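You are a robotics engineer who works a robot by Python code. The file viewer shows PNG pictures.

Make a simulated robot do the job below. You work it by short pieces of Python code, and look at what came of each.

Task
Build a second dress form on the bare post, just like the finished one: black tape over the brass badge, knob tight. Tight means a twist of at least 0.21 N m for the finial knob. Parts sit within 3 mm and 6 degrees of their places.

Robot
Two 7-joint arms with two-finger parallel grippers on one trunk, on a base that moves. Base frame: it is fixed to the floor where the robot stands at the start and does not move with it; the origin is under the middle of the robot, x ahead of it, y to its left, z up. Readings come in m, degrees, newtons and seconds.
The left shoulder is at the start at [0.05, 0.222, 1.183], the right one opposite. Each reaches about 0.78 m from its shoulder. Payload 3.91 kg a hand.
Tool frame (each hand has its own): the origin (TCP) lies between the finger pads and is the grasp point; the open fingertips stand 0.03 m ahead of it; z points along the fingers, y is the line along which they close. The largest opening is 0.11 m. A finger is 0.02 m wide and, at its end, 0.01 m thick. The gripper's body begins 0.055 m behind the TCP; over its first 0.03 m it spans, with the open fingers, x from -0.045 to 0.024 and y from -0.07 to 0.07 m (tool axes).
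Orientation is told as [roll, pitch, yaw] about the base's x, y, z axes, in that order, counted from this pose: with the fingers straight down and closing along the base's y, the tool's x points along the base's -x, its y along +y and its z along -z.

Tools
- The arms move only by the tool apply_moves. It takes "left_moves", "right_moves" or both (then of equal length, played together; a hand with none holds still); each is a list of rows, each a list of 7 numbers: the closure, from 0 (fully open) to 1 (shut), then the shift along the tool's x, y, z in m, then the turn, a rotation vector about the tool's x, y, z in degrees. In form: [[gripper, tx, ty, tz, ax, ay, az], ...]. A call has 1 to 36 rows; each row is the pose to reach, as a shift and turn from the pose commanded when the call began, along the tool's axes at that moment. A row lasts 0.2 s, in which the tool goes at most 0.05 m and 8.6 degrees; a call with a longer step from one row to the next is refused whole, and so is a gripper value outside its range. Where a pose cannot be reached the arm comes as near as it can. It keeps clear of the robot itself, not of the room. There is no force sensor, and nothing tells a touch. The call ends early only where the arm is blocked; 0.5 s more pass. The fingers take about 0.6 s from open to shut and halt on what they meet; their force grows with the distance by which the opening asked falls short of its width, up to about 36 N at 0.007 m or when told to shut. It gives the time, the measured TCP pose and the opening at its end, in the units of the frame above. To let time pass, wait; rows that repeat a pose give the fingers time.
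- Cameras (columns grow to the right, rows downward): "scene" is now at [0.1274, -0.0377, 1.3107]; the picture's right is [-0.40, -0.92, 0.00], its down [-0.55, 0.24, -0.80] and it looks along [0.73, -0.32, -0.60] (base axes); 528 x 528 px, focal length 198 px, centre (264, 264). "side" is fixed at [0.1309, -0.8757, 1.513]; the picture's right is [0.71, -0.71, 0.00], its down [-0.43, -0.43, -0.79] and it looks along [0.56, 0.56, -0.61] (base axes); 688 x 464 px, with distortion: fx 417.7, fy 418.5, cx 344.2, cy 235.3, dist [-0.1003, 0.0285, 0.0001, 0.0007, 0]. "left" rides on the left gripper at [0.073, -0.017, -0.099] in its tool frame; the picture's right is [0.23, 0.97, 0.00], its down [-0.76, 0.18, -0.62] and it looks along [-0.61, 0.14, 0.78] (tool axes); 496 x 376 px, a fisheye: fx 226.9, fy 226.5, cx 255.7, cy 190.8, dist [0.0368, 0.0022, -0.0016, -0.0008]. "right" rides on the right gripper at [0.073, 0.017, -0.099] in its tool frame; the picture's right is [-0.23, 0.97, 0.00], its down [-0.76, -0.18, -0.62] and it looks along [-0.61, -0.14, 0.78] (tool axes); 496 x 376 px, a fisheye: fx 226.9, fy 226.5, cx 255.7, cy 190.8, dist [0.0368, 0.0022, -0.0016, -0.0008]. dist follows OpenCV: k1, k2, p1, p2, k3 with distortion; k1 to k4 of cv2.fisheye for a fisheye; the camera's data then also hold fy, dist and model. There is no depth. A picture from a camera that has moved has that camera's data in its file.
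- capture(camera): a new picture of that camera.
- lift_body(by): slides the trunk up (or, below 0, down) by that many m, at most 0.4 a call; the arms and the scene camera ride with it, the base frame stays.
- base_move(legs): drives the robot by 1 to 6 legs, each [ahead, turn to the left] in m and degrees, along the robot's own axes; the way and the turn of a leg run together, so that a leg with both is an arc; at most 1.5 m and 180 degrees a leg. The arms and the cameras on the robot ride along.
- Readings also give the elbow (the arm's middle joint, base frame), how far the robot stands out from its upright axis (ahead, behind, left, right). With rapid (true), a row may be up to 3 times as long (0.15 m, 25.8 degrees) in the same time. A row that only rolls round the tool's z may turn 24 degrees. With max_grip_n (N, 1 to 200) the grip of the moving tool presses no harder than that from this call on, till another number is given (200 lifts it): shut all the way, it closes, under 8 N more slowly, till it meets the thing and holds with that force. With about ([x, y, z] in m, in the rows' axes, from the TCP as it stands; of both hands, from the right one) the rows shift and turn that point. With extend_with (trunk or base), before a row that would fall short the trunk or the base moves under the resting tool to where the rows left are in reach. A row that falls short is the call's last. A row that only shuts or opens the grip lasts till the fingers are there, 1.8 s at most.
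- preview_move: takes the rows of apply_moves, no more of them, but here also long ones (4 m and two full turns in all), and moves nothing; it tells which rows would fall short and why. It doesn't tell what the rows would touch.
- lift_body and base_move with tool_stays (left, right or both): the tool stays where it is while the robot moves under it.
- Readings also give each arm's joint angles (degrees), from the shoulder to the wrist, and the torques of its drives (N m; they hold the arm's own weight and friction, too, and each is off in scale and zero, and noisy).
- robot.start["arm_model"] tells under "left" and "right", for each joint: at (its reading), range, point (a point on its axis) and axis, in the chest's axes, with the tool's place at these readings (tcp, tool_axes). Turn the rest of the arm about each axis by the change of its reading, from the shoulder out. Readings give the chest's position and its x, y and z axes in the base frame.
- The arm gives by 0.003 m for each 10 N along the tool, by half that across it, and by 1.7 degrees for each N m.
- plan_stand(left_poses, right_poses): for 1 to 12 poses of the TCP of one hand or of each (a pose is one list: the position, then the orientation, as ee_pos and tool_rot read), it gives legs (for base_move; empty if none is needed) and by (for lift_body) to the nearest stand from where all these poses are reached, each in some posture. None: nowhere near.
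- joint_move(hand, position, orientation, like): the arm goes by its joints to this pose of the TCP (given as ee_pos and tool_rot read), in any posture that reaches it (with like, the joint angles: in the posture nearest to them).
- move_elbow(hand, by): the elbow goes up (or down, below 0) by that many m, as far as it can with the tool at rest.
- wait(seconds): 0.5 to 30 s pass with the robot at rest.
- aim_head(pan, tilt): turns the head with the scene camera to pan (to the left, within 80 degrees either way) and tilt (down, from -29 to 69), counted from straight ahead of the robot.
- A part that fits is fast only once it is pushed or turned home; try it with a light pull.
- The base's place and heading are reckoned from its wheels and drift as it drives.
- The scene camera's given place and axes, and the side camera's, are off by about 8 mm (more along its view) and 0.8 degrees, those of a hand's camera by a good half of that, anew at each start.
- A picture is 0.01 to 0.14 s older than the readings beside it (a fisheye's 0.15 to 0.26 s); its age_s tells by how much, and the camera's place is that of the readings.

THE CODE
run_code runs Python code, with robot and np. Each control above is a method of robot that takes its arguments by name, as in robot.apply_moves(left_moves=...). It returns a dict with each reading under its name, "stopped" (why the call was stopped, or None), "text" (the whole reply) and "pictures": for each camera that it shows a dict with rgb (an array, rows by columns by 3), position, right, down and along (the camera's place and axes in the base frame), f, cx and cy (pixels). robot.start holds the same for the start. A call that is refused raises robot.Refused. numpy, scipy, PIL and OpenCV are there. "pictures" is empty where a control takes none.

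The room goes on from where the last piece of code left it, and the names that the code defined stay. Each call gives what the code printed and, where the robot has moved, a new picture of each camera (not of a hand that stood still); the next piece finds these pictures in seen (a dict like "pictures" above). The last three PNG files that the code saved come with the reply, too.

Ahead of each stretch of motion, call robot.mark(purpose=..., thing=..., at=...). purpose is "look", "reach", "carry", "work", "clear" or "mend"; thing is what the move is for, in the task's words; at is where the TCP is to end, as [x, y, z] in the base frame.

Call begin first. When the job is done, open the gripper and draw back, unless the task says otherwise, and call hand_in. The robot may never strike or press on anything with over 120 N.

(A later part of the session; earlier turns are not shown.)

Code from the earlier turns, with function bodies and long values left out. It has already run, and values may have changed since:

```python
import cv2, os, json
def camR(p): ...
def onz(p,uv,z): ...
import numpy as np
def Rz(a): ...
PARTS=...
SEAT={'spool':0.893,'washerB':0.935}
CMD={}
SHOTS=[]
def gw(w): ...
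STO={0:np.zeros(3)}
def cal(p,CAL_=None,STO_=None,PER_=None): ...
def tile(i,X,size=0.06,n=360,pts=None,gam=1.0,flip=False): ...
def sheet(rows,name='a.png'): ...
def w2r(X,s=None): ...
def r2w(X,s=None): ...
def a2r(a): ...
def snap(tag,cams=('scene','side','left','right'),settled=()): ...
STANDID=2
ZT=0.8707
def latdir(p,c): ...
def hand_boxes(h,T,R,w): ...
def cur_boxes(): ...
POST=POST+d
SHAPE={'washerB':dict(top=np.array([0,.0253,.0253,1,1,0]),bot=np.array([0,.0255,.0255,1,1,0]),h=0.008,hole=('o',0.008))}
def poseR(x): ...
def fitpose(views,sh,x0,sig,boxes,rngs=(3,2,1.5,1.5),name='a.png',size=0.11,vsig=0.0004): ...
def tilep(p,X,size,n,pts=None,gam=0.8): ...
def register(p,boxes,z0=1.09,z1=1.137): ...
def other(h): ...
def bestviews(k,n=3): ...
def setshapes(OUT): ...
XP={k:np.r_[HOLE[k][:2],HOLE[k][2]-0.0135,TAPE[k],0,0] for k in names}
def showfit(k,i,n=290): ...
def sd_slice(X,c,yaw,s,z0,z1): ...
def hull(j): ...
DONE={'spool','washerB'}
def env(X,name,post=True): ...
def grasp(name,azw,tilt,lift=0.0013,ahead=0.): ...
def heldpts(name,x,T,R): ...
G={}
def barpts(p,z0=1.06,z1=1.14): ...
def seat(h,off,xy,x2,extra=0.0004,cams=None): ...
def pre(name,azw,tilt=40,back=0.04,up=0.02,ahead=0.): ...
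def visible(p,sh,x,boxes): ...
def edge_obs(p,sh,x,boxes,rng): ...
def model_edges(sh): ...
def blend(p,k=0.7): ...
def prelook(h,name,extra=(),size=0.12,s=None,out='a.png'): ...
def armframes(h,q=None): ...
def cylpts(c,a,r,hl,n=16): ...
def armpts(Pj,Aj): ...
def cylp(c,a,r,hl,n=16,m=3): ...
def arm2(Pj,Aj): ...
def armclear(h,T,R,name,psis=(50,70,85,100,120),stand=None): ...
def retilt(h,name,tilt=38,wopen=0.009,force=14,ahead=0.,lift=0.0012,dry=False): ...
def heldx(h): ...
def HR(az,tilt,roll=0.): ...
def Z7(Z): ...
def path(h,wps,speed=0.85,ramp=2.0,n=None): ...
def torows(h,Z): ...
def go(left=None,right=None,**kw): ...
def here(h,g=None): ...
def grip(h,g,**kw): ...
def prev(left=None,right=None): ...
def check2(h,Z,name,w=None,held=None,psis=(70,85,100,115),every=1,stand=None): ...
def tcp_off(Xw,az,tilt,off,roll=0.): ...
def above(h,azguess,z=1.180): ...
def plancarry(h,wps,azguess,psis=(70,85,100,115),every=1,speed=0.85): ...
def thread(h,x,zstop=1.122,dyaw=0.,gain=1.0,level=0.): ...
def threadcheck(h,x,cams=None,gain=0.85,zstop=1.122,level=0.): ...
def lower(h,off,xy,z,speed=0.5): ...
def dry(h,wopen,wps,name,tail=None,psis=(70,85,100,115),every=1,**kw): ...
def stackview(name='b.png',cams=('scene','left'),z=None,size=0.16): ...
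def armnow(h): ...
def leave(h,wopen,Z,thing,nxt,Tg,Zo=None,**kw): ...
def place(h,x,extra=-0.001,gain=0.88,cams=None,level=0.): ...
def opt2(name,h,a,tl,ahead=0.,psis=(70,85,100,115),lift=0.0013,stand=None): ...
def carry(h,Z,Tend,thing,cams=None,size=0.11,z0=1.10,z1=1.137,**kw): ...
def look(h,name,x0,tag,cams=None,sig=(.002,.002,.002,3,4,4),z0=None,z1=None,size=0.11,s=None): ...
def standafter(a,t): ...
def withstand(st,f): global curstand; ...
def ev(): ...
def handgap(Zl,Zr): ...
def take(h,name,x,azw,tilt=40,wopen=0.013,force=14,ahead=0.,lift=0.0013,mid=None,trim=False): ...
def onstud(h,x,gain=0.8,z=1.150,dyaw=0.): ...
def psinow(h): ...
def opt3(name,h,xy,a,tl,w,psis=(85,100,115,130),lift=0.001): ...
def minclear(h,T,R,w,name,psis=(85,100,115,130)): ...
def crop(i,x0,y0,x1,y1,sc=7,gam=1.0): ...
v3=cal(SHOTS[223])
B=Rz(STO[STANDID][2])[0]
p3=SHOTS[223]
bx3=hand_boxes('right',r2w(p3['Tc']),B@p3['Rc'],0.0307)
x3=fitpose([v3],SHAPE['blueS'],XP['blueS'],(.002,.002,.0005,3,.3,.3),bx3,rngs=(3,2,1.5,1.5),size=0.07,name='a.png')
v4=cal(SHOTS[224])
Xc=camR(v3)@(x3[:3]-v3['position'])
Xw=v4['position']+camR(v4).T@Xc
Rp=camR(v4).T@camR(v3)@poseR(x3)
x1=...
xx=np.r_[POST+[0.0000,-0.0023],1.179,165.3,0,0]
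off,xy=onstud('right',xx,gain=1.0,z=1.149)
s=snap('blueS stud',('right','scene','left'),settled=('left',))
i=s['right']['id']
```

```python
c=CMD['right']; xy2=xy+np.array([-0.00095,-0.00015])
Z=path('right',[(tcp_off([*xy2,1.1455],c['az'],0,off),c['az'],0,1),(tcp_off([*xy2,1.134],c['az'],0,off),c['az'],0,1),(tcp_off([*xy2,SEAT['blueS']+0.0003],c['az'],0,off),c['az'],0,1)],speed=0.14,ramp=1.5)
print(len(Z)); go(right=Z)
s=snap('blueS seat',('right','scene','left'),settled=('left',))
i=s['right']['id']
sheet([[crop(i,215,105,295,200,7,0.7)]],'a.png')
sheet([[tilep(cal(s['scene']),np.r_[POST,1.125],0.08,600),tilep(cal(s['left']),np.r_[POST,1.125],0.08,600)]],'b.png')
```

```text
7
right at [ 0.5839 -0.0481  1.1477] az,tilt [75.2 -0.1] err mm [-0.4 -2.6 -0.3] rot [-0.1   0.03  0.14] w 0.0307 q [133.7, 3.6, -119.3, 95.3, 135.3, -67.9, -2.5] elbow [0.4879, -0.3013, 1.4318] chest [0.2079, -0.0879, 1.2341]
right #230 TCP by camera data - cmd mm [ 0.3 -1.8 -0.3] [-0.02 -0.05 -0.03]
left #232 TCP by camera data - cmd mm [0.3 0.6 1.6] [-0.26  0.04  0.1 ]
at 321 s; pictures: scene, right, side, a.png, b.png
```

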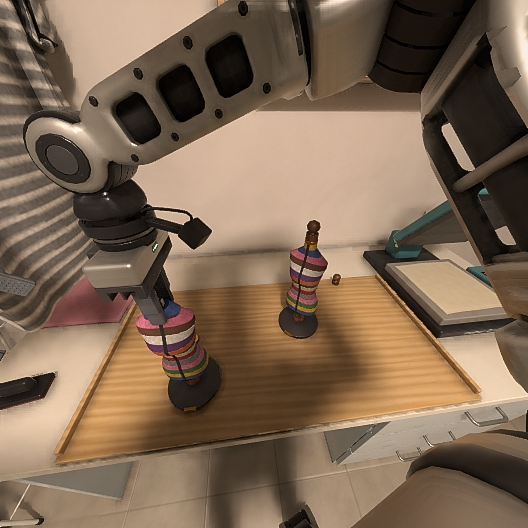

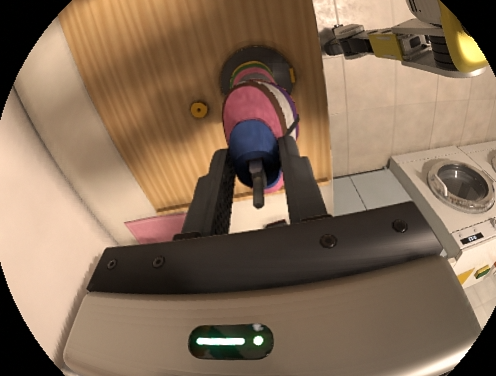

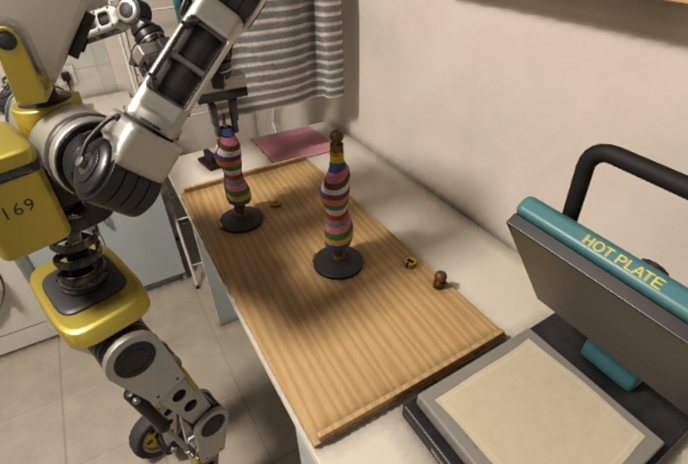

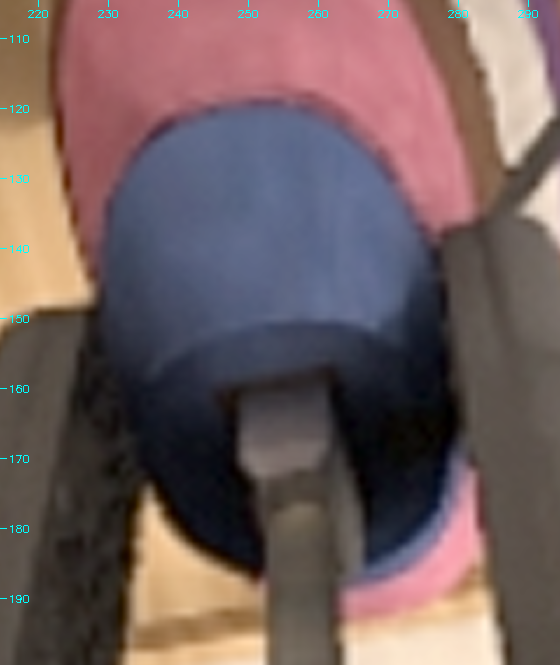

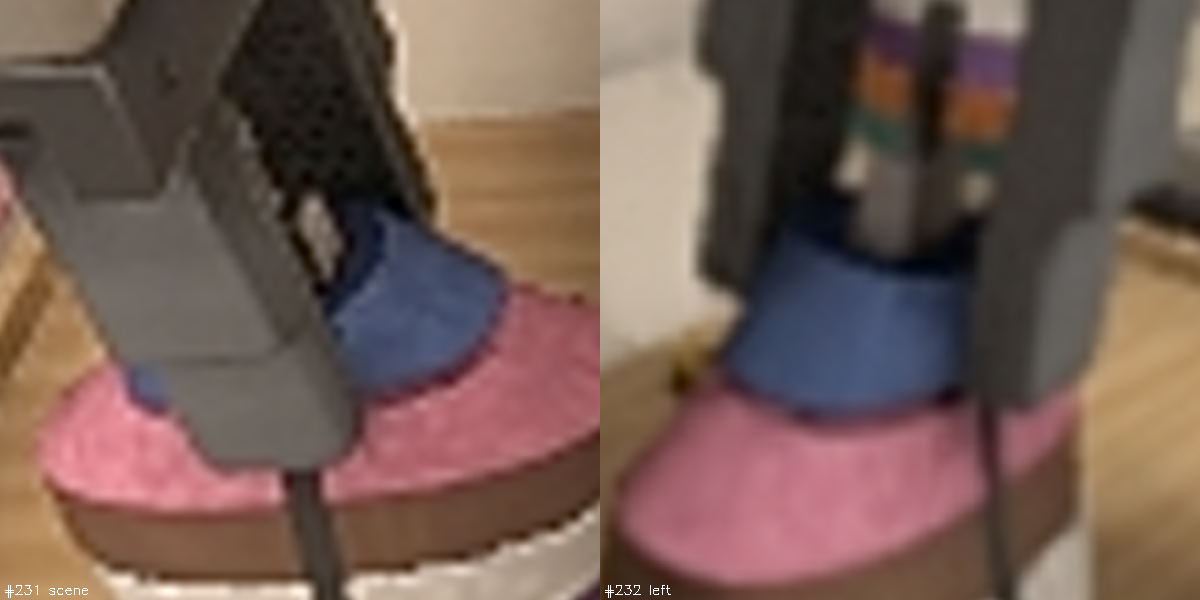

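```python
DONE.add('blueS') if isinstance(DONE,set) else DONE.append('blueS')
print(XP['neck'],PARTS['neck'],PARTS['knob'],PARTS['washerS'])
for azw in (90,0):
    T,w,_=grasp('neck',azw,0,0.001); print(azw,T,w,minclear('right',T,HR(a2r(azw),0,0),w+0.014,'neck'))
    print(armclear('right',T,HR(a2r(azw),0,0),'neck',psis=(85,100,115,130)))
print(psinow('right'))
T,w,_=grasp('neck',90,0,0.001); azr=a2r(90); c=CMD['right']
Tp=T+[-0.004,0.004,0.045]
wps=[(c['T']+[0,0,0.062],75,0,gw(0.046)),((0.63,-0.17,1.245),78,0,gw(0.044)),((0.725,-0.35,1.23),83,0,gw(0.042)),((0.742,-0.455,1.09),azr,0,gw(0.040)),(Tp,azr,0,gw(0.040))]
Z=dry('right',0.046,wps,'neck',tail=[np.r_[T,azr,0,gw(0.038)]],psis=(85,100,115,130))
```

```text
[  0.7518  -0.4732   0.8708 180.3073   0.       0.    ] (np.float64(0.7518384402161612), np.float64(-0.4732036369560496), 180.30730019318577, 0.028, 0.024, 0.0135) (0.7407, -0.5601, None, 0.026, 0.026, 0.041) (0.6898, -0.0541, None, 0.03, 0.03, 0.008)
90 [ 0.7541 -0.4724  0.9017] 0.024000666438411485 (np.float64(0.06429612844679862), 'knob', np.float64(11.908022869856154))
  psi85 mg36 fore/ref 77 q=[66, 47, -75, 57, 78, -79, -79]
  psi100 mg43 fore/ref 78 q=[76, 48, -96, 57, 91, -72, -79]
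  psi115 mg30 fore/ref 77 q=[86, 46, -116, 57, 105, -65, -80]
  psi130 mg11 fore/ref 74 q=[94, 42, -135, 57, 119, -58, -83]
0 [ 0.7541 -0.4724  0.9017] 0.025600498908835985 (np.float64(0.04010830314012876), 'knob', np.float64(11.908011017734822))
  psi85 mg36 fore/ref 77 q=[66, 47, -75, 57, 78, -79, 11]
  psi100 mg43 fore/ref 78 q=[76, 48, -96, 57, 91, -72, 11]
  psi115 mg30 fore/ref 77 q=[86, 46, -116, 57, 105, -65, 10]
  psi130 mg11 fore/ref 74 q=[94, 42, -135, 57, 119, -58, 7]
140.0
 0 [ 0.584 -0.046  1.156]   75  0 stack 5 post 18 tab 255 | q4 94 q6 -82 q7 7 mg [11 22 32 29] arm [ 49 108 152 152]
 1 [ 0.584 -0.046  1.181]   75  0 post 19 stack 21 tab 280 | q4 92 q6 -85 q7 6 mg [ 9 20 29 30] arm [ 62 121 177 177]
 2 [ 0.587 -0.053  1.22 ]   75  0 post 29 stack 59 tab 319 | q4 88 q6 -90 q7 3 mg [ 5 16 25 29] arm [ 82 141 195 212]
 3 [ 0.6   -0.09   1.234]   76  0 post 46 stack 73 tab 333 | q4 90 q6 -91 q7 -2 mg [ 4 14 24 28] arm [ 95 155 201 231]
 4 [ 0.614 -0.128  1.242]   76  0 post 77 stack 89 tab 341 | q4 91 q6 -92 q7 -8 mg [ 3 14 23 27] arm [112 165 206 242]
 5 [ 0.629 -0.167  1.245]   77  0 post 113 stack 115 tab 344 | q4 91 q6 -92 q7 -15 mg [ 3 13 23 25] arm [127 173 212 236]
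 6 [ 0.647 -0.205  1.244]   78  0 ref 120 stack 147 tab 343 | q4 89 q6 -92 q7 -23 mg [ 3 13 22 20] arm [137 181 209 226]
 7 [ 0.668 -0.241  1.243]   79  0 ref 91 stack 181 tab 342 | q4 86 q6 -92 q7 -31 mg [ 3 13 22 15] arm [147 183 206 218]
 8 [ 0.69  -0.276  1.24 ]   80  0 ref 58 stack 217 tab 339 | q4 81 q6 -93 q7 -39 mg [ 4 13 22 11] arm [155 184 203 213]
 9 [ 0.711 -0.312  1.236]   81  0 ref 33 stack 254 tab 335 | q4 76 q6 -93 q7 -47 mg [ 4 13 21  8] arm [159 182 198 208]
10 [ 0.725 -0.351  1.23 ]   83  0 ref 34 hot 274 tab 329 | q4 72 q6 -93 q7 -55 mg [ 5 13 21  5] arm [157 177 192 201]
11 [ 0.732 -0.386  1.209]   85  0 ref 43 hot 242 tab 308 | q4 71 q6 -91 q7 -62 mg [ 7 15 19  2] arm [148 164 176 182]
12 [ 0.735 -0.414  1.178]   87  0 ref 51 hot 216 tab 277 | q4 71 q6 -88 q7 -67 mg [10 18 17  0] arm [133 145 153 158]
13 [ 0.738 -0.436  1.142]   88  0 ref 53 hot 196 tab 241 | q4 71 q6 -85 q7 -71 mg [13 22 16 -2] arm [116 125 130 133]
14 [ 0.741 -0.452  1.104]   89  0 ref 66 hot 181 tab 203 | q4 71 q6 -81 q7 -73 mg [16 25 16 -2] arm [101 106 110 112]
15 [ 0.744 -0.459  1.063]   90  0 ref 64 knob 144 tab 162 | q4 70 q6 -77 q7 -74 mg [20 29 18  0] arm [90 92 93 94]
16 [ 0.747 -0.465  1.022]   90  0 ref 67 knob 108 tab 121 | q4 68 q6 -73 q7 -75 mg [24 33 21  2] arm [90 89 88 84]
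17 [ 0.749 -0.468  0.98 ]   90  0 ref 71 knob 79 tab 79 | q4 66 q6 -70 q7 -76 mg [28 37 24  5] arm [88 91 90 85]
18 [ 0.75  -0.468  0.955]   90  0 knob 70 ref 70 tab 54 | q4 64 q6 -68 q7 -76 mg [31 39 26  7] arm [82 85 86 85]
19 [ 0.75  -0.468  0.947]   90  0 ref 68 knob 69 tab 46 | q4 63 q6 -67 q7 -76 mg [31 39 27  8] arm [80 83 84 83]
20 [ 0.754 -0.472  0.902]   90  0 knob 64 ref 69 tab 1 | q4 56 q6 -64 q7 -79 mg [36 43 31 12] arm [78 79 78 74]
21 rows: every row is in reach
at 321 s; pictures: scene, side
```

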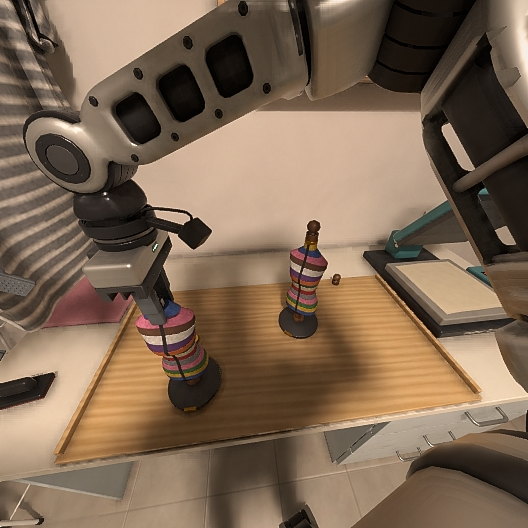

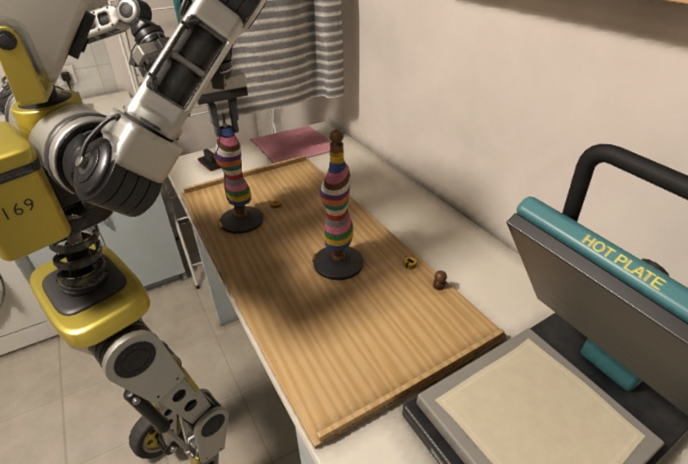

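```python
wps=[(c['T']+[0,0,0.062],75,0,gw(0.046)),((0.635,-0.17,1.248),78,0,gw(0.044)),((0.735,-0.345,1.238),83,0,gw(0.042)),((0.748,-0.455,1.09),azr,0,gw(0.040)),(Tp,azr,0,gw(0.040))]
g0=CMD['right']['g']; CMD['right']['g']=gw(0.046); Z=path('right',wps,ramp=2.5); CMD['right']['g']=g0
leave('right',0.046,Z,'small blue slice','yellow neck slice',T)
armnow('right'); print(psinow('right'))
x,s=prelook('right','neck',size=0.07); print(x)
stackview(size=0.12)
```

```text
right at [ 0.5845 -0.0455  1.1472] az,tilt [75.2 -0.1] err mm [ 0.2  0.  -0.8] rot [-0.1   0.03  0.14] w 0.0458 q [133.6, 3.4, -119.3, 95.0, 135.2, -67.9, -2.5] elbow [0.4877, -0.3008, 1.4328] chest [0.2082, -0.0875, 1.2341]
right at [ 0.7508 -0.4669  0.9432] az,tilt [90.1  0. ] err mm [ 0.7  1.5 -3.5] rot [0.   0.   0.06] w 0.0398 q [94.6, 47.9, -121.3, 63.3, 106.3, -66.8, -76.7] elbow [0.4911, -0.5093, 1.2405] chest [0.209, -0.0875, 1.2357]
{'wrist': {'post': 402, 'ref': 86}, 'fore': {'post': 403, 'ref': 82}, 'elbow': {'post': 422, 'ref': 165}, 'upper': {'post': 360, 'ref': 174}}
115.0
right #233 TCP by camera data - cmd mm [ 1.9  1.  -3.5] [ 0.03 -0.05  0.06]
fit-x0: mm [ 0.  -0.7  0. ] deg [-0.3 -0.  -0. ] sd [0.7 0.7 0.3] [1.9 0.2 0.2] [(233, 68, 0.65)]
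[  0.7519  -0.4739   0.8708 180.0378  -0.0188  -0.0103]
left #235 TCP by camera data - cmd mm [0.5 0.9 1.1] [-0.29  0.06  0.11]
at 327 s; pictures: scene, right, side, a.png, b.png
```

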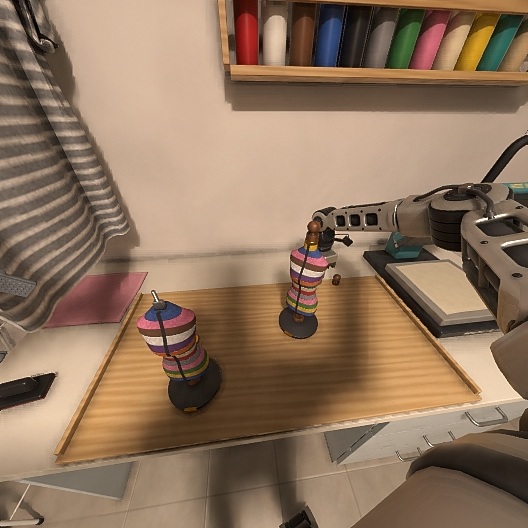

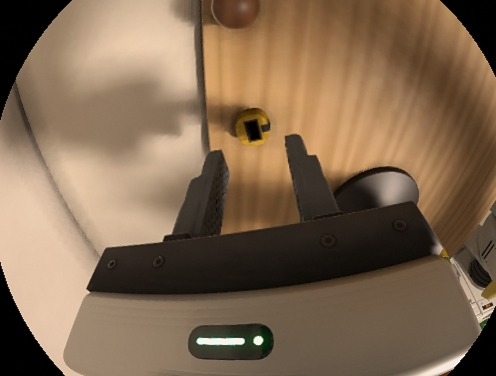

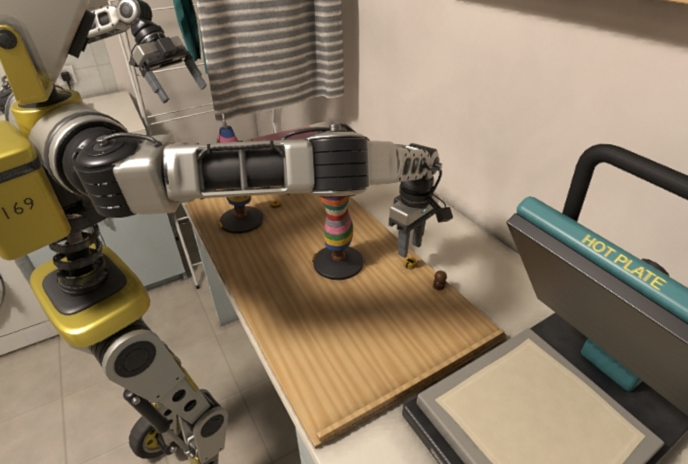

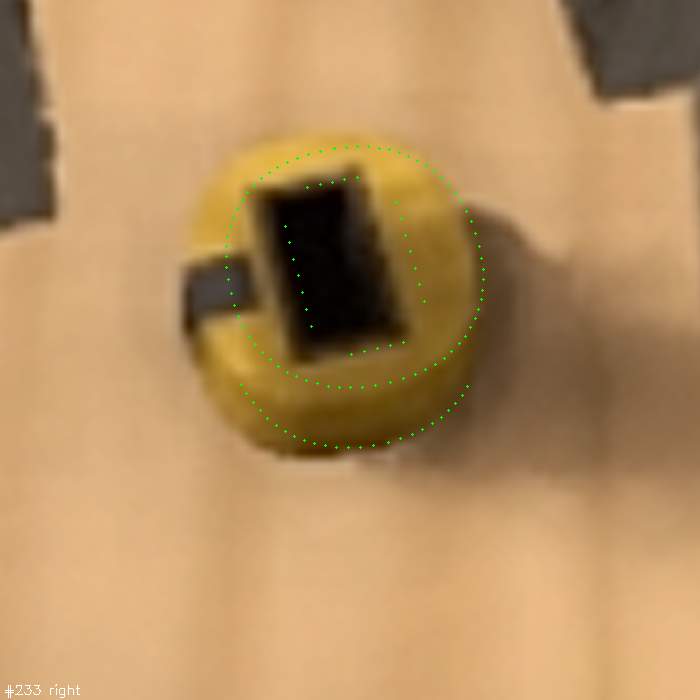

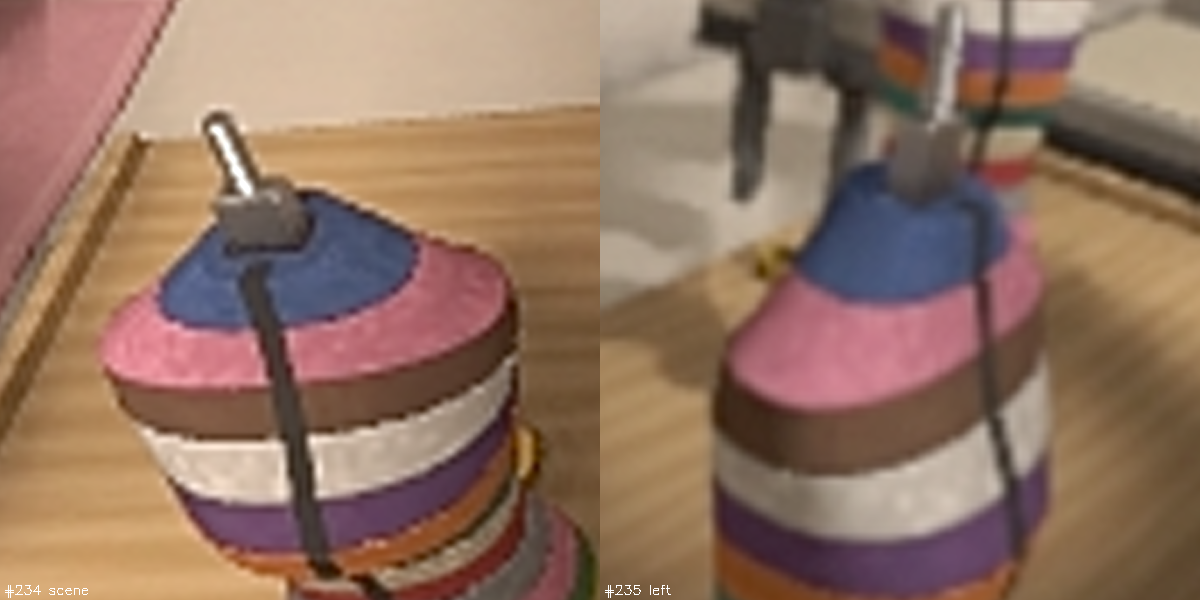

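```python
p=SHOTS[233]; v=cal(p); bx=cur_boxes()
print(onz(v,np.array([253.,130.]),ZT+0.0135) if True else None)
x=fitpose([v],SHAPE['neck'],np.r_[0.750,-0.473,ZT,180,0,0],(.003,.003,.0005,4,.2,.2),bx,rngs=(3,2,1.5,1.5),size=0.07); print(x)
for uv in [(203,125),(200,60),(206,150)]: print(onz(v,np.array(uv,float),ZT))
sheet([[crop(233,190,0,290,160,6)]],'b.png')
```

```text
[[ 0.7502 -0.4739  0.8842]]
fit-x0: mm [ 0.4 -1.8  0.1] deg [-0.  0.  0.] sd [0.7 0.7 0.5] [2.  0.2 0.2] [(233, 85, 0.55)]
[  0.7504  -0.4748   0.8708 179.9684   0.0101   0.014 ]
[[ 0.7901 -0.4826  0.8707]]
[[ 0.7756 -0.5329  0.8707]]
[[ 0.7955 -0.4598  0.8707]]
at 327 s; pictures: a.png, b.png
```

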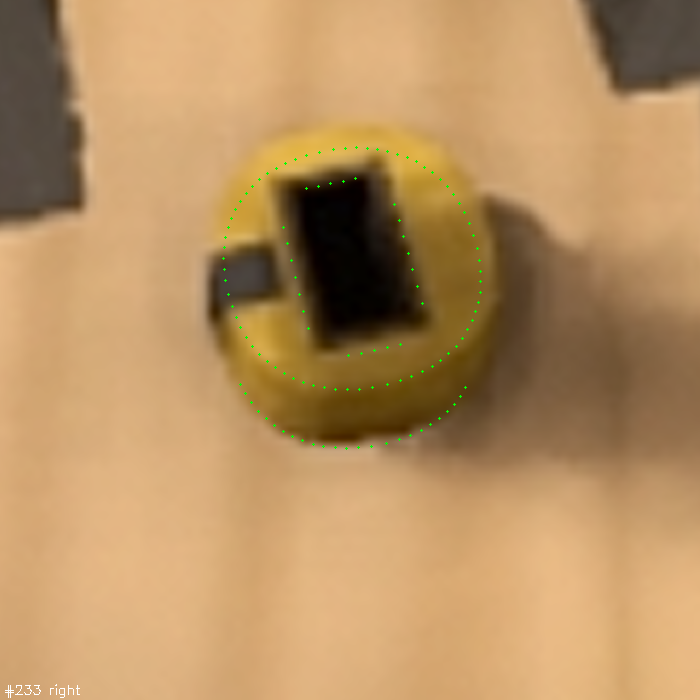

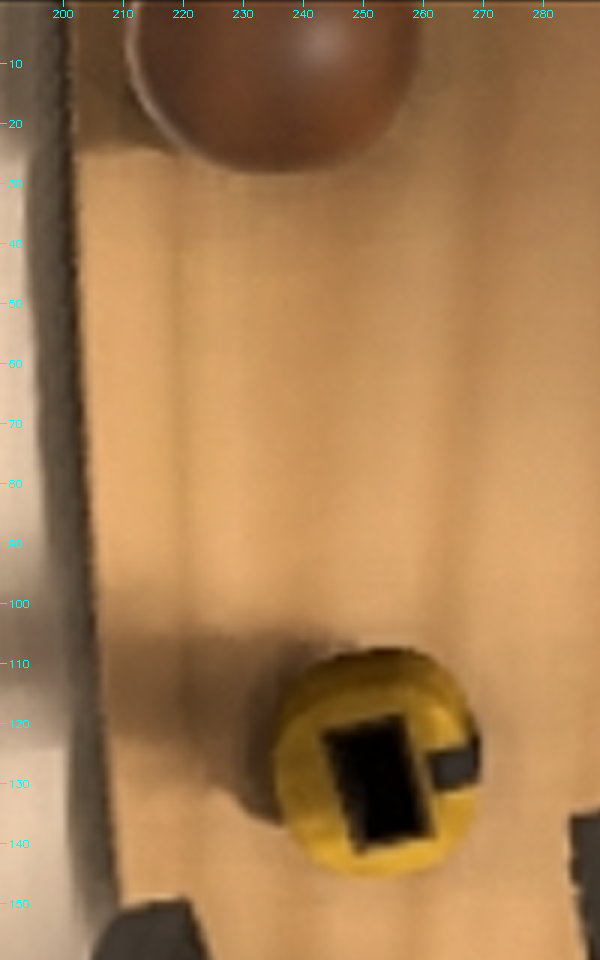

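```python
SHAPE['neck']['top']=np.array([0,0.0123,0.0131,0.9,0.9,0]); SHAPE['neck']['bot']=np.array([0,0.0120,0.0128,0.9,0.9,0])
XP['neck']=np.r_[0.7502-0.0008,-0.4739-0.001,ZT,180.,0,0]
take('right','neck',XP['neck'],90,tilt=0,wopen=0.014,force=14,lift=0.005,mid=np.array([0,0,0.018]))
s=snap('neck held',('right',)); i=s['right']['id']; sheet([[crop(i,215,115,295,200,8,0.7)]],'a.png')
print(i, onz(cal(SHOTS[i]),np.array([256.,165.]),ZT+0.0135))
```

```text
right at [ 0.7518 -0.4733  0.9056] az,tilt [90.1 -0.1] err mm [ 0.2  0.8 -0.1] rot [-0.1  -0.1   0.06] w 0.039 q [89.0, 45.6, -121.9, 57.9, 108.0, -62.4, -79.8] elbow [0.4942, -0.5018, 1.2225] chest [0.2086, -0.0878, 1.2371]
right at [ 0.7519 -0.4733  0.9055] az,tilt [90.1 -0.1] err mm [ 0.3  0.8 -0.2] rot [-0.1  -0.1   0.06] w 0.0254 q [89.0, 45.5, -121.8, 57.9, 108.0, -62.3, -79.8] elbow [0.4942, -0.5018, 1.2225] chest [0.2087, -0.0878, 1.2371]
expected width 0.0246
right #236 TCP by camera data - cmd mm [ 1.6  1.1 -0.4] [-0.02 -0.08 -0.  ]
236 [[ 0.7511 -0.4719  0.8842]]
at 329 s; pictures: scene, right, side, a.png
```

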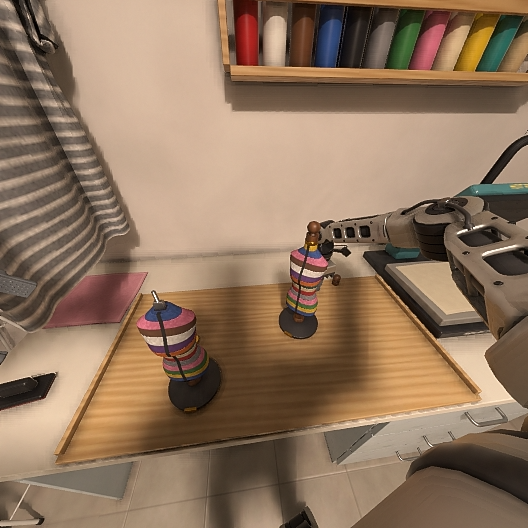

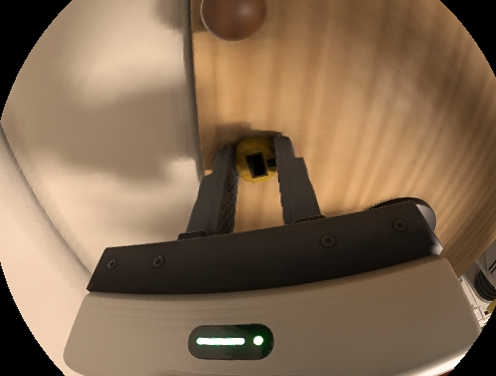

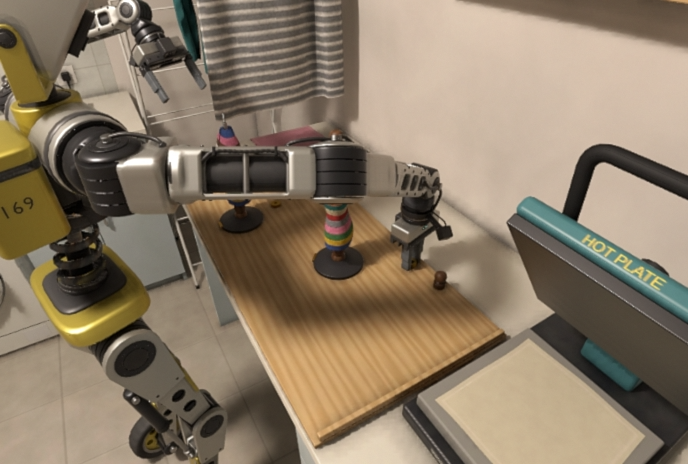

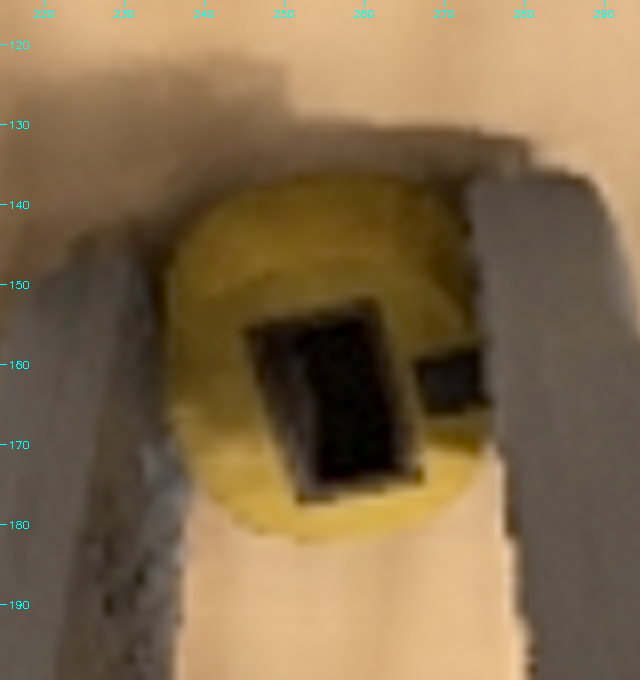

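```python
c=CMD['right']; T_=c['T']
p=SHOTS[236]; v=cal(p); Xh=onz(v,np.array([256.3,164.5]),ZT+0.0135)[0]
offc=p['Rc'].T@(w2r(np.r_[Xh[:2],ZT])-p['Tc']); print('off by camera',offc,G['right']['off'])
G['right']['off']=offc
wps=[(T_+[-0.001,0.002,0.05],90,0,1),((0.750,-0.457,1.09),89,0,1),((0.737,-0.345,1.245),83,0,1),((0.65,-0.17,1.25),78,0,1)]
Z,Tend=plancarry('right',wps,75,psis=(85,100,115,130))
```

```text
off by camera [-0.0016  0.0003  0.0346] [ 0.    -0.     0.035]
 0 [ 0.751 -0.474  0.912]   90  0 knob 62 ref 69 tab 11 held:knob 59 | q4 58 q6 -64 q7 -78 mg [35 43 30 11] arm [80 81 81 78]
 1 [ 0.751 -0.473  0.933]   90  0 knob 63 ref 69 tab 31 held:knob 60 | q4 61 q6 -66 q7 -78 mg [33 41 28  9] arm [82 83 84 82]
 2 [ 0.751 -0.472  0.966]   89  0 knob 69 ref 75 tab 65 held:knob 65 | q4 64 q6 -69 q7 -76 mg [30 38 25  6] arm [87 90 92 88]
 3 [ 0.75  -0.468  1.006]   89  0 ref 72 knob 93 tab 105 held:knob 88 | q4 66 q6 -72 q7 -76 mg [26 34 22  3] arm [93 93 91 86]
 4 [ 0.75  -0.464  1.046]   89  0 ref 70 knob 127 tab 145 held:ref 113 | q4 67 q6 -76 q7 -75 mg [22 31 20  1] arm [91 92 92 91]
 5 [ 0.75  -0.458  1.086]   89  0 ref 72 knob 164 tab 185 held:ref 111 | q4 68 q6 -79 q7 -74 mg [19 27 18  0] arm [ 97 102 104 106]
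 6 [ 0.749 -0.446  1.125]   88  0 ref 69 hot 188 tab 224 held:ref 102 | q4 68 q6 -83 q7 -73 mg [15 23 17  0] arm [110 117 123 126]
 7 [ 0.748 -0.43   1.161]   87  0 ref 59 hot 204 tab 260 held:ref 93 | q4 67 q6 -87 q7 -70 mg [12 20 17  0] arm [125 137 144 149]
 8 [ 0.746 -0.408  1.195]   86  0 ref 67 hot 224 tab 294 held:ref 89 | q4 66 q6 -90 q7 -67 mg [ 8 16 18  1] arm [142 156 167 173]
 9 [ 0.742 -0.382  1.226]   84  0 ref 63 hot 248 tab 324 held:ref 76 | q4 65 q6 -94 q7 -63 mg [ 5 13 20  3] arm [156 174 188 197]
10 [ 0.737 -0.347  1.245]   83  0 ref 58 hot 281 tab 344 held:ref 67 | q4 66 q6 -95 q7 -57 mg [ 4 12 19  7] arm [161 185 202 214]
11 [ 0.726 -0.309  1.247]   81  0 ref 56 stack 267 tab 346 held:ref 65 | q4 70 q6 -95 q7 -49 mg [ 3 12 20  9] arm [154 185 205 217]
12 [ 0.708 -0.273  1.248]   80  0 ref 70 stack 231 tab 347 held:ref 74 | q4 76 q6 -94 q7 -41 mg [ 3 12 20 13] arm [149 183 207 220]
13 [ 0.688 -0.238  1.249]   79  0 ref 97 stack 195 tab 348 held:ref 94 | q4 80 q6 -94 q7 -33 mg [ 3 12 21 16] arm [142 180 208 223]
14 [ 0.668 -0.203  1.25 ]   78  0 ref 127 stack 160 tab 349 held:ref 123 | q4 84 q6 -93 q7 -26 mg [ 3 13 21 20] arm [135 175 210 229]
15 [ 0.649 -0.168  1.25 ]   77  0 post 125 stack 128 tab 349 held:post 131 | q4 86 q6 -93 q7 -18 mg [ 3 13 22 24] arm [127 171 210 236]
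16 [ 0.63  -0.132  1.245]   77  0 post 88 stack 99 tab 344 held:post 92 | q4 87 q6 -92 q7 -11 mg [ 3 13 22 28] arm [115 165 205 239]
17 [ 0.612 -0.098  1.235]   76  0 post 52 stack 75 tab 334 held:post 54 | q4 89 q6 -91 q7 -4 mg [ 4 14 24 28] arm [ 98 156 200 232]
18 [ 0.597 -0.07   1.224]   75  0 post 29 stack 63 tab 323 held:post 25 | q4 89 q6 -90 q7 0 mg [ 5 16 25 29] arm [ 86 146 197 220]
19 [ 0.588 -0.053  1.217]   75  0 post 21 stack 55 tab 316 held:post 16 | q4 89 q6 -89 q7 3 mg [ 6 16 26 30] arm [ 81 140 194 212]
20 [ 0.585 -0.048  1.215]   75  0 post 21 stack 53 tab 313 held:post 16 | q4 89 q6 -89 q7 4 mg [ 6 16 26 30] arm [ 80 138 193 208]
 0 [ 0.585 -0.048  1.165]   75  0 stack 3 post 8 tab 263 | q4 94 q6 -83 q7 7 mg [11 22 32 30] arm [ 54 114 160 160]
 1 [ 0.585 -0.048  1.165]   75  0 stack 3 post 8 tab 264 | q4 94 q6 -83 q7 7 mg [11 22 32 30] arm [ 54 114 160 160]
 2 [ 0.585 -0.048  1.165]   75  0 stack 4 post 8 tab 264 | q4 94 q6 -83 q7 7 mg [11 22 32 30] arm [ 54 114 160 160]
 3 [ 0.585 -0.048  1.165]   75  0 stack 4 post 8 tab 264 | q4 94 q6 -83 q7 7 mg [11 22 32 30] arm [ 54 114 161 160]
25 rows: every row is in reach
at 329 s; pictures: scene, side
```

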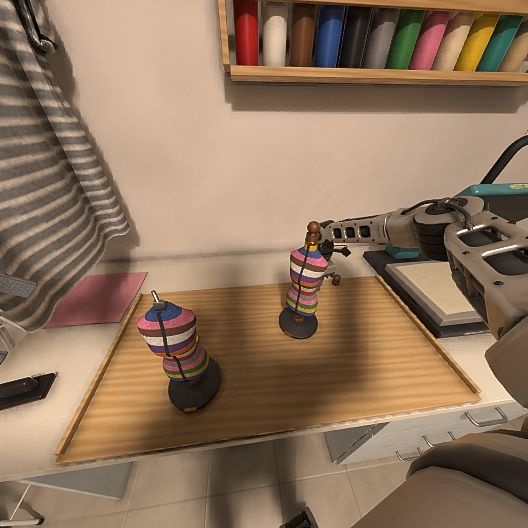

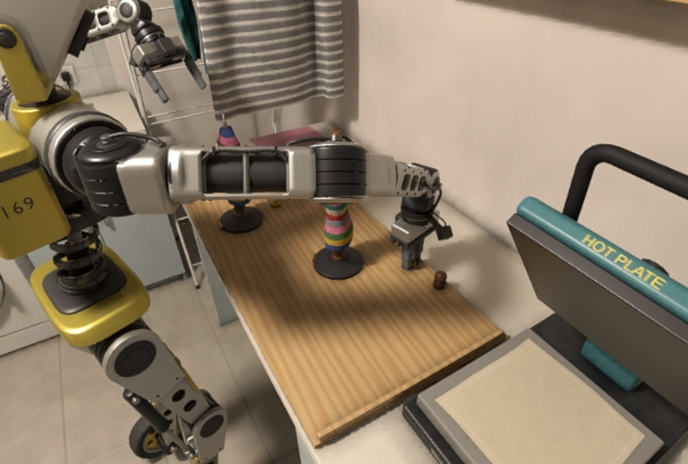

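```python
x=carry('right',Z,Tend,'yellow neck slice',size=0.07,z0=1.147,z1=1.16); print(x,((x[:2]-POST)*1000).round(1)); print(psinow('right'))
i=len(SHOTS)-3; sheet([[crop(i,215,105,295,200,7,0.7),crop(236,215,105,295,200,7,0.7)]],'b.png')
```

```text
right at [ 0.5843 -0.0468  1.2139] az,tilt [74.9  0. ] err mm [-0.4  1.  -0.7] rot [ 0.    0.   -0.14] w 0.0257 q [131.4, 7.8, -107.0, 89.4, 131.5, -82.7, -0.4] elbow [0.4957, -0.3195, 1.426] chest [0.2077, -0.0882, 1.2345]
right #237 TCP by camera data - cmd mm [ 1.3 -0.9  0.2] [ 0.04 -0.06 -0.1 ]
left #239 TCP by camera data - cmd mm [0.5 0.8 1.2] [-0.27  0.06  0.09]
  #237 right post off by 2.5 mm (dir 153), width -1.2
  #238 scene not registered (np.float64(nan), array([-0.2865,  0.9581,  0.    ]), np.float64(nan))
  #239 left post off by 3.0 mm (dir 13), width +0.1
fit-x0: mm [ 1.8 -2.3  1.6] deg [0.7 0.8 2.7] sd [0.4 0.5 0.5] [1.6 0.7 1.2] [(237, 86, 0.45), (238, 35, 0.28), (239, 48, 0.28)]
[  0.5853  -0.0497   1.1816 165.7333   0.8445   2.7146] [ 2.3 -2.8]
125.00000000000001
at 333 s; pictures: scene, right, side, a.png, b.png
```

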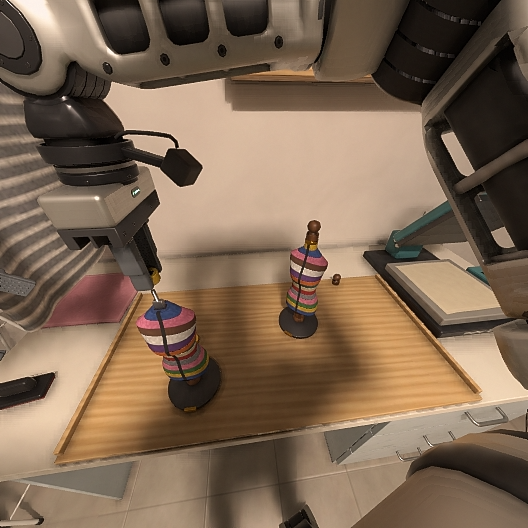

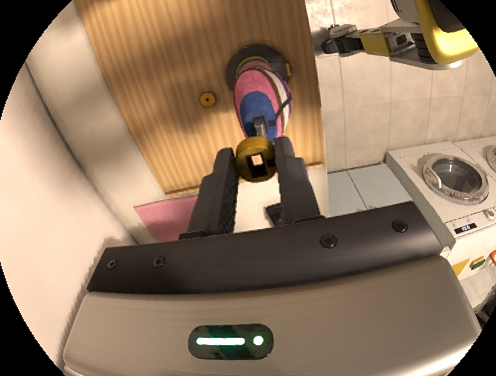

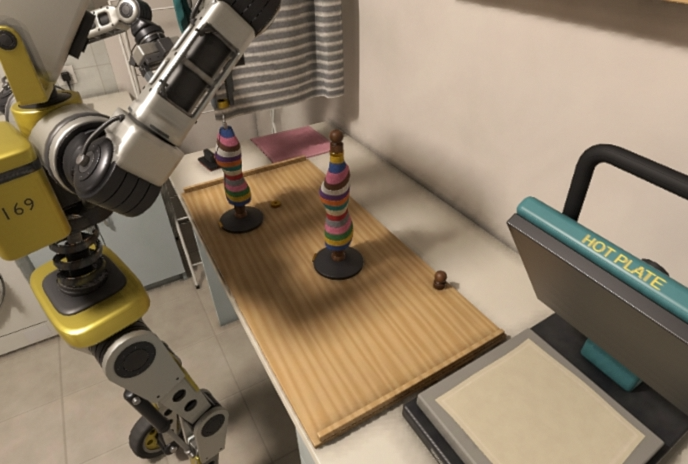

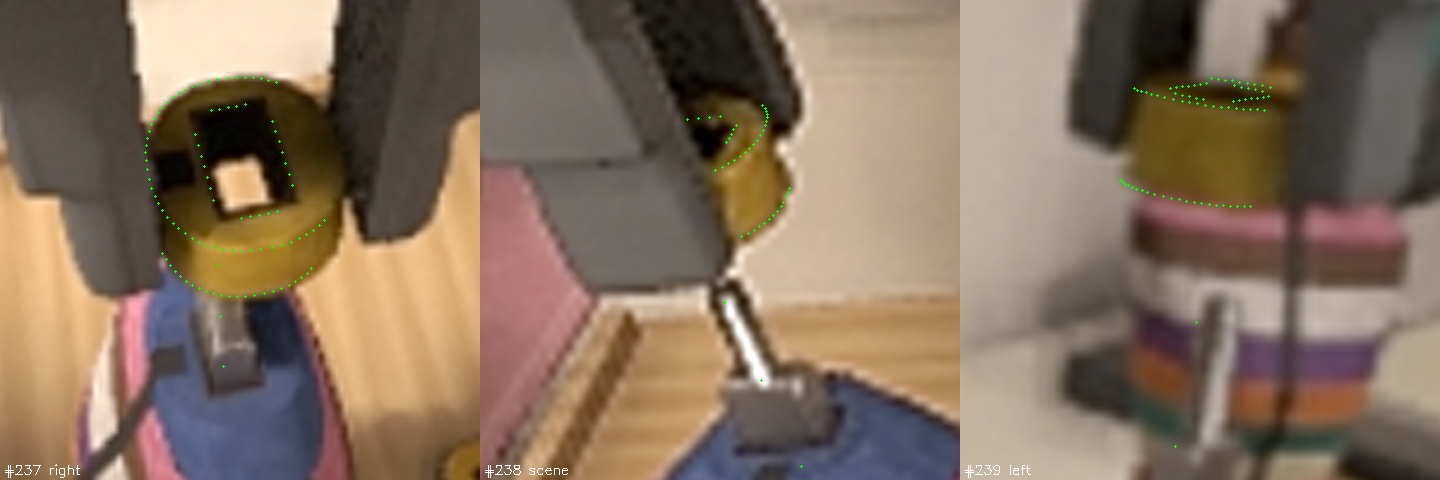

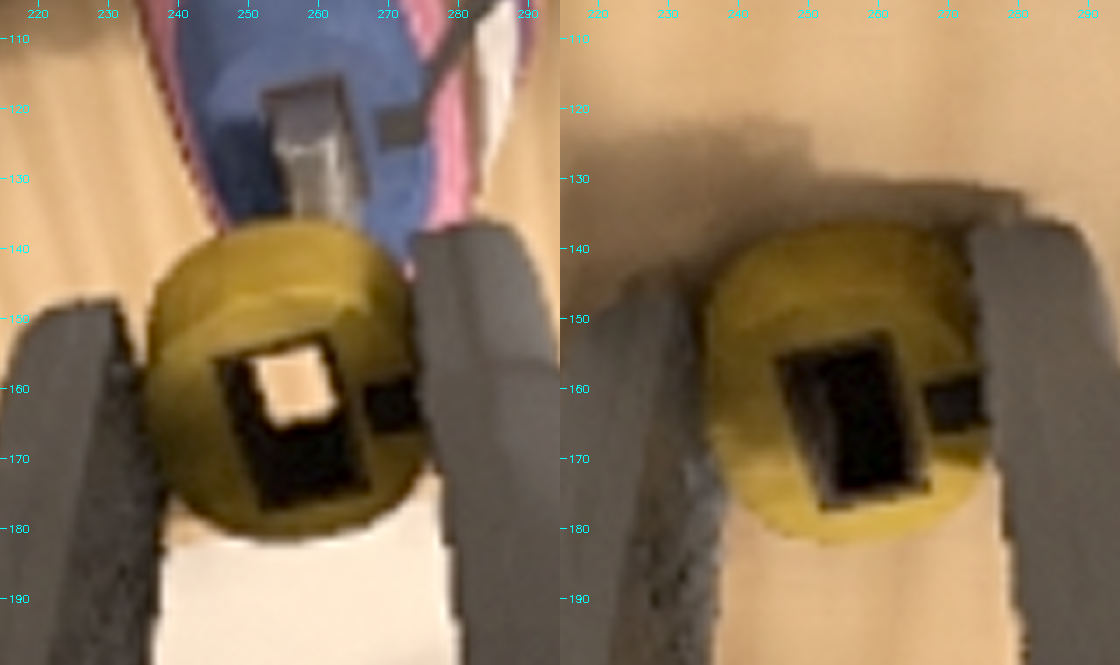

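```python
def dirv(a): a=np.radians(a); return np.array([np.cos(a),np.sin(a),0.])
v=cal(SHOTS[237]); v0=cal(SHOTS[236])
Xh0=onz(v0,np.array([256.3,164.5]),ZT+0.0135)[0]; Xc=camR(v0)@(Xh0-v0['position']); Xh=v['position']+camR(v).T@Xc
print('hole top',Xh,((Xh[:2]-POST)*1000).round(1))
A=onz(v,np.array([[252.2,117.6],[263.2,114.8],[267.5,134.]]),1.1298); print(A, 'edge mid',(A[0]+A[1])/2, np.linalg.norm(A[0]-A[1]),np.linalg.norm(A[1]-A[2]))
C=(A[0]+A[2])/2; print('blue hole centre',C,((C[:2]-POST)*1000).round(1)); d=Xh-C; print('neck hole - blue hole: along tape, along 75:',(d@dirv(165)*1000).round(1),(d@dirv(75)*1000).round(1))
for z in (1.147,1.150,1.153): 
    S=onz(v,np.array([260.6,135.]),z)[0]; d=Xh-S; print(z,(d@dirv(165)*1000).round(1),(d@dirv(75)*1000).round(1))
# calibration from the blue cone on the stud
v7=cal(SHOTS[227]); 
for z in (1.162,1.1645): S=onz(v7,np.array([258.0,165.3]),z)[0]; print('stud',z,((S[:2]-POST)*1000).round(1), SHOTS[227]['cmd']['T'])
print(CMD['right']['T'])
sheet([[tile(238,np.r_[POST,1.168],0.06,600),tile(239,np.r_[POST,1.168],0.06,600)]],'a.png')
```

```text
hole top [ 0.5842 -0.0478  1.1937] [ 1.3 -0.9]
[[ 0.5837 -0.0557  1.1298]
 [ 0.5743 -0.0536  1.1298]
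 [ 0.5792 -0.0358  1.1298]] edge mid [ 0.579  -0.0546  1.1298] 0.009610340991928975 0.018402200371770996
blue hole centre [ 0.5814 -0.0457  1.1298] [-1.5  1.2]
neck hole - blue hole: along tape, along 75: -3.2 -1.2
1.147 -3.2 -2.1
1.15 -3.4 -0.7
1.153 -3.7 0.7
stud 1.162 [ 0.3 -0.3] [ 0.5852 -0.0454  1.1804]
stud 1.1645 [-0.4 -1.7] [ 0.5852 -0.0454  1.1804]
[ 0.5847 -0.0478  1.2146]
at 333 s; pictures: a.png
```

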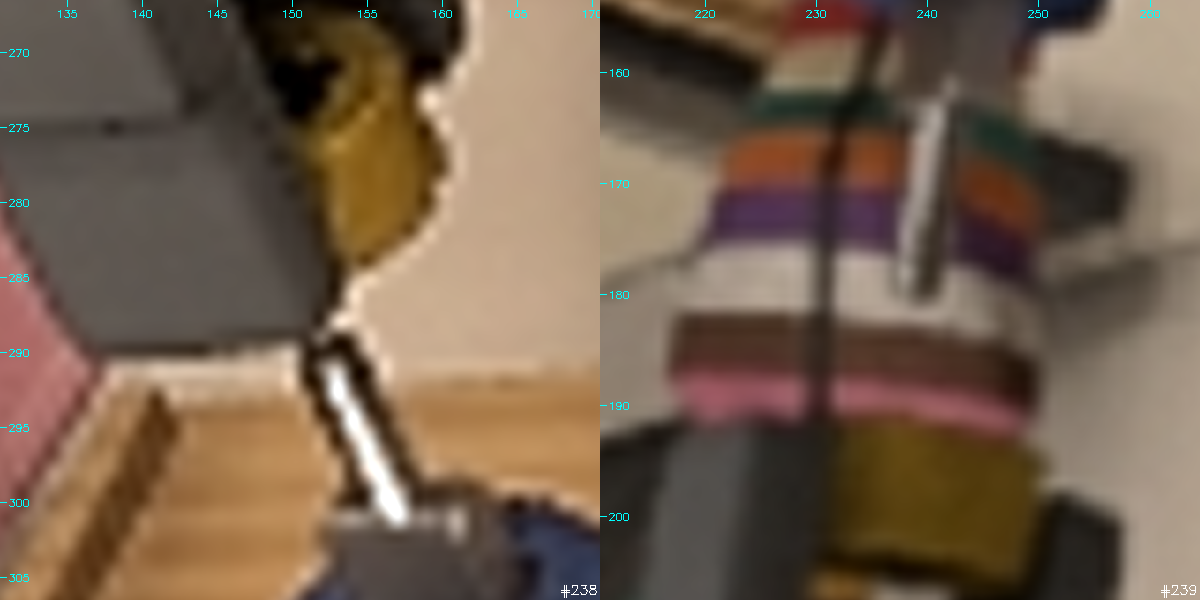

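```python
v=cal(SHOTS[224]); v0=cal(SHOTS[223])
Xh0=onz(v0,np.array([256.6,167.1]),ZT+0.0135)[0]; Xc=camR(v0)@(Xh0-v0['position']); Xb=v['position']+camR(v).T@Xc
A=onz(v,np.array([[252.0,116.0],[263.2,113.5]]),1.1163); E=(A[0]+A[1])/2; C=E+dirv(75)*0.008
d=Xb-C; print('blue hole - pink hole',(d@dirv(165)*1000).round(1),(d@dirv(75)*1000).round(1), 'after move (0,2.3):',((d+[0,0.0023,0])@dirv(165)*1000).round(1),((d+[0,0.0023,0])@dirv(75)*1000).round(1))
v=cal(SHOTS[237]); A=onz(v,np.array([[252.2,117.6],[263.2,114.8]]),1.1298); E=(A[0]+A[1])/2; C=E+dirv(75)*0.008
d=Xh-C; print('neck hole - blue hole',(d@dirv(165)*1000).round(1),(d@dirv(75)*1000).round(1))
sheet([[crop(224,240,100,285,145,12,0.8),crop(237,240,100,285,145,12,0.8)]],'a.png')
```

```text
blue hole - pink hole -2.8 -1.3 after move (0,2.3): -2.2 0.9
neck hole - blue hole -3.3 -0.0
at 333 s; pictures: a.png
```

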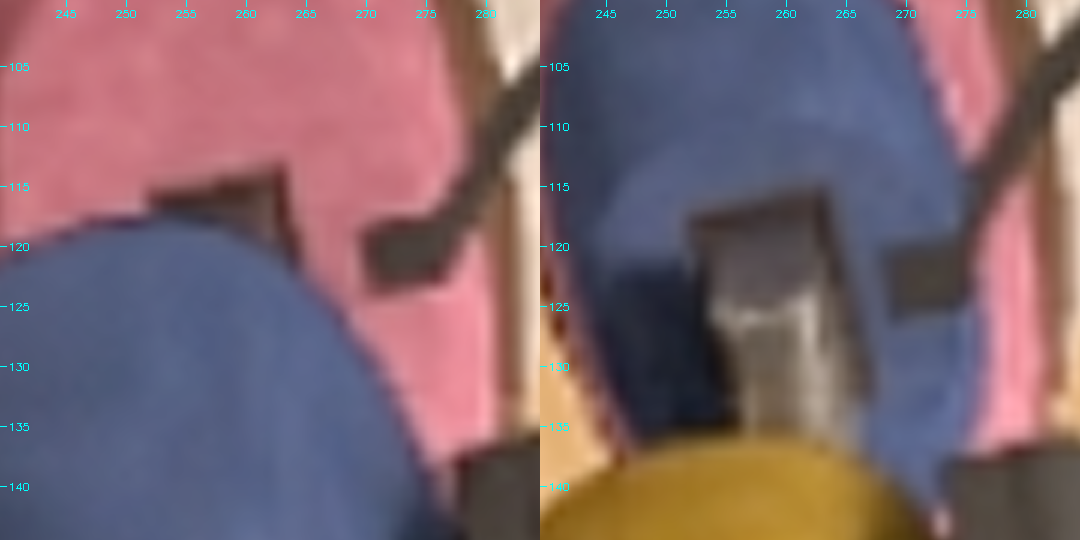

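```python
d=-0.0023*dirv(165)-0.0005*dirv(75)
xx=np.r_[POST+d[:2],1.180,165.3,0,0]
off,xy=onstud('right',xx,gain=1.0,z=1.149)
s=snap('neck stud',('right','scene','left'),settled=('left',))
i=s['right']['id']
sheet([[crop(i,225,125,290,200,9,0.7)]],'a.png')
sheet([[tilep(cal(s['scene']),np.r_[POST,1.15],0.07,600),tilep(cal(s['left']),np.r_[POST,1.15],0.07,600)]],'b.png')
```

```text
right at [ 0.581  -0.0473  1.1821] az,tilt [74.9  0. ] err mm [-1.6 -0.5 -1.5] rot [ 0.    0.   -0.14] w 0.0257 q [129.8, 7.6, -109.2, 92.9, 129.7, -78.1, 1.3] elbow [0.4979, -0.3193, 1.4193] chest [0.2076, -0.0891, 1.2326]
right #240 TCP by camera data - cmd mm [ 1.1 -1.4 -1.1] [ 0.15 -0.08  0.04]
left #242 TCP by camera data - cmd mm [0.5 0.8 1.2] [-0.28  0.06  0.1 ]
at 335 s; pictures: scene, right, side, a.png, b.png
```

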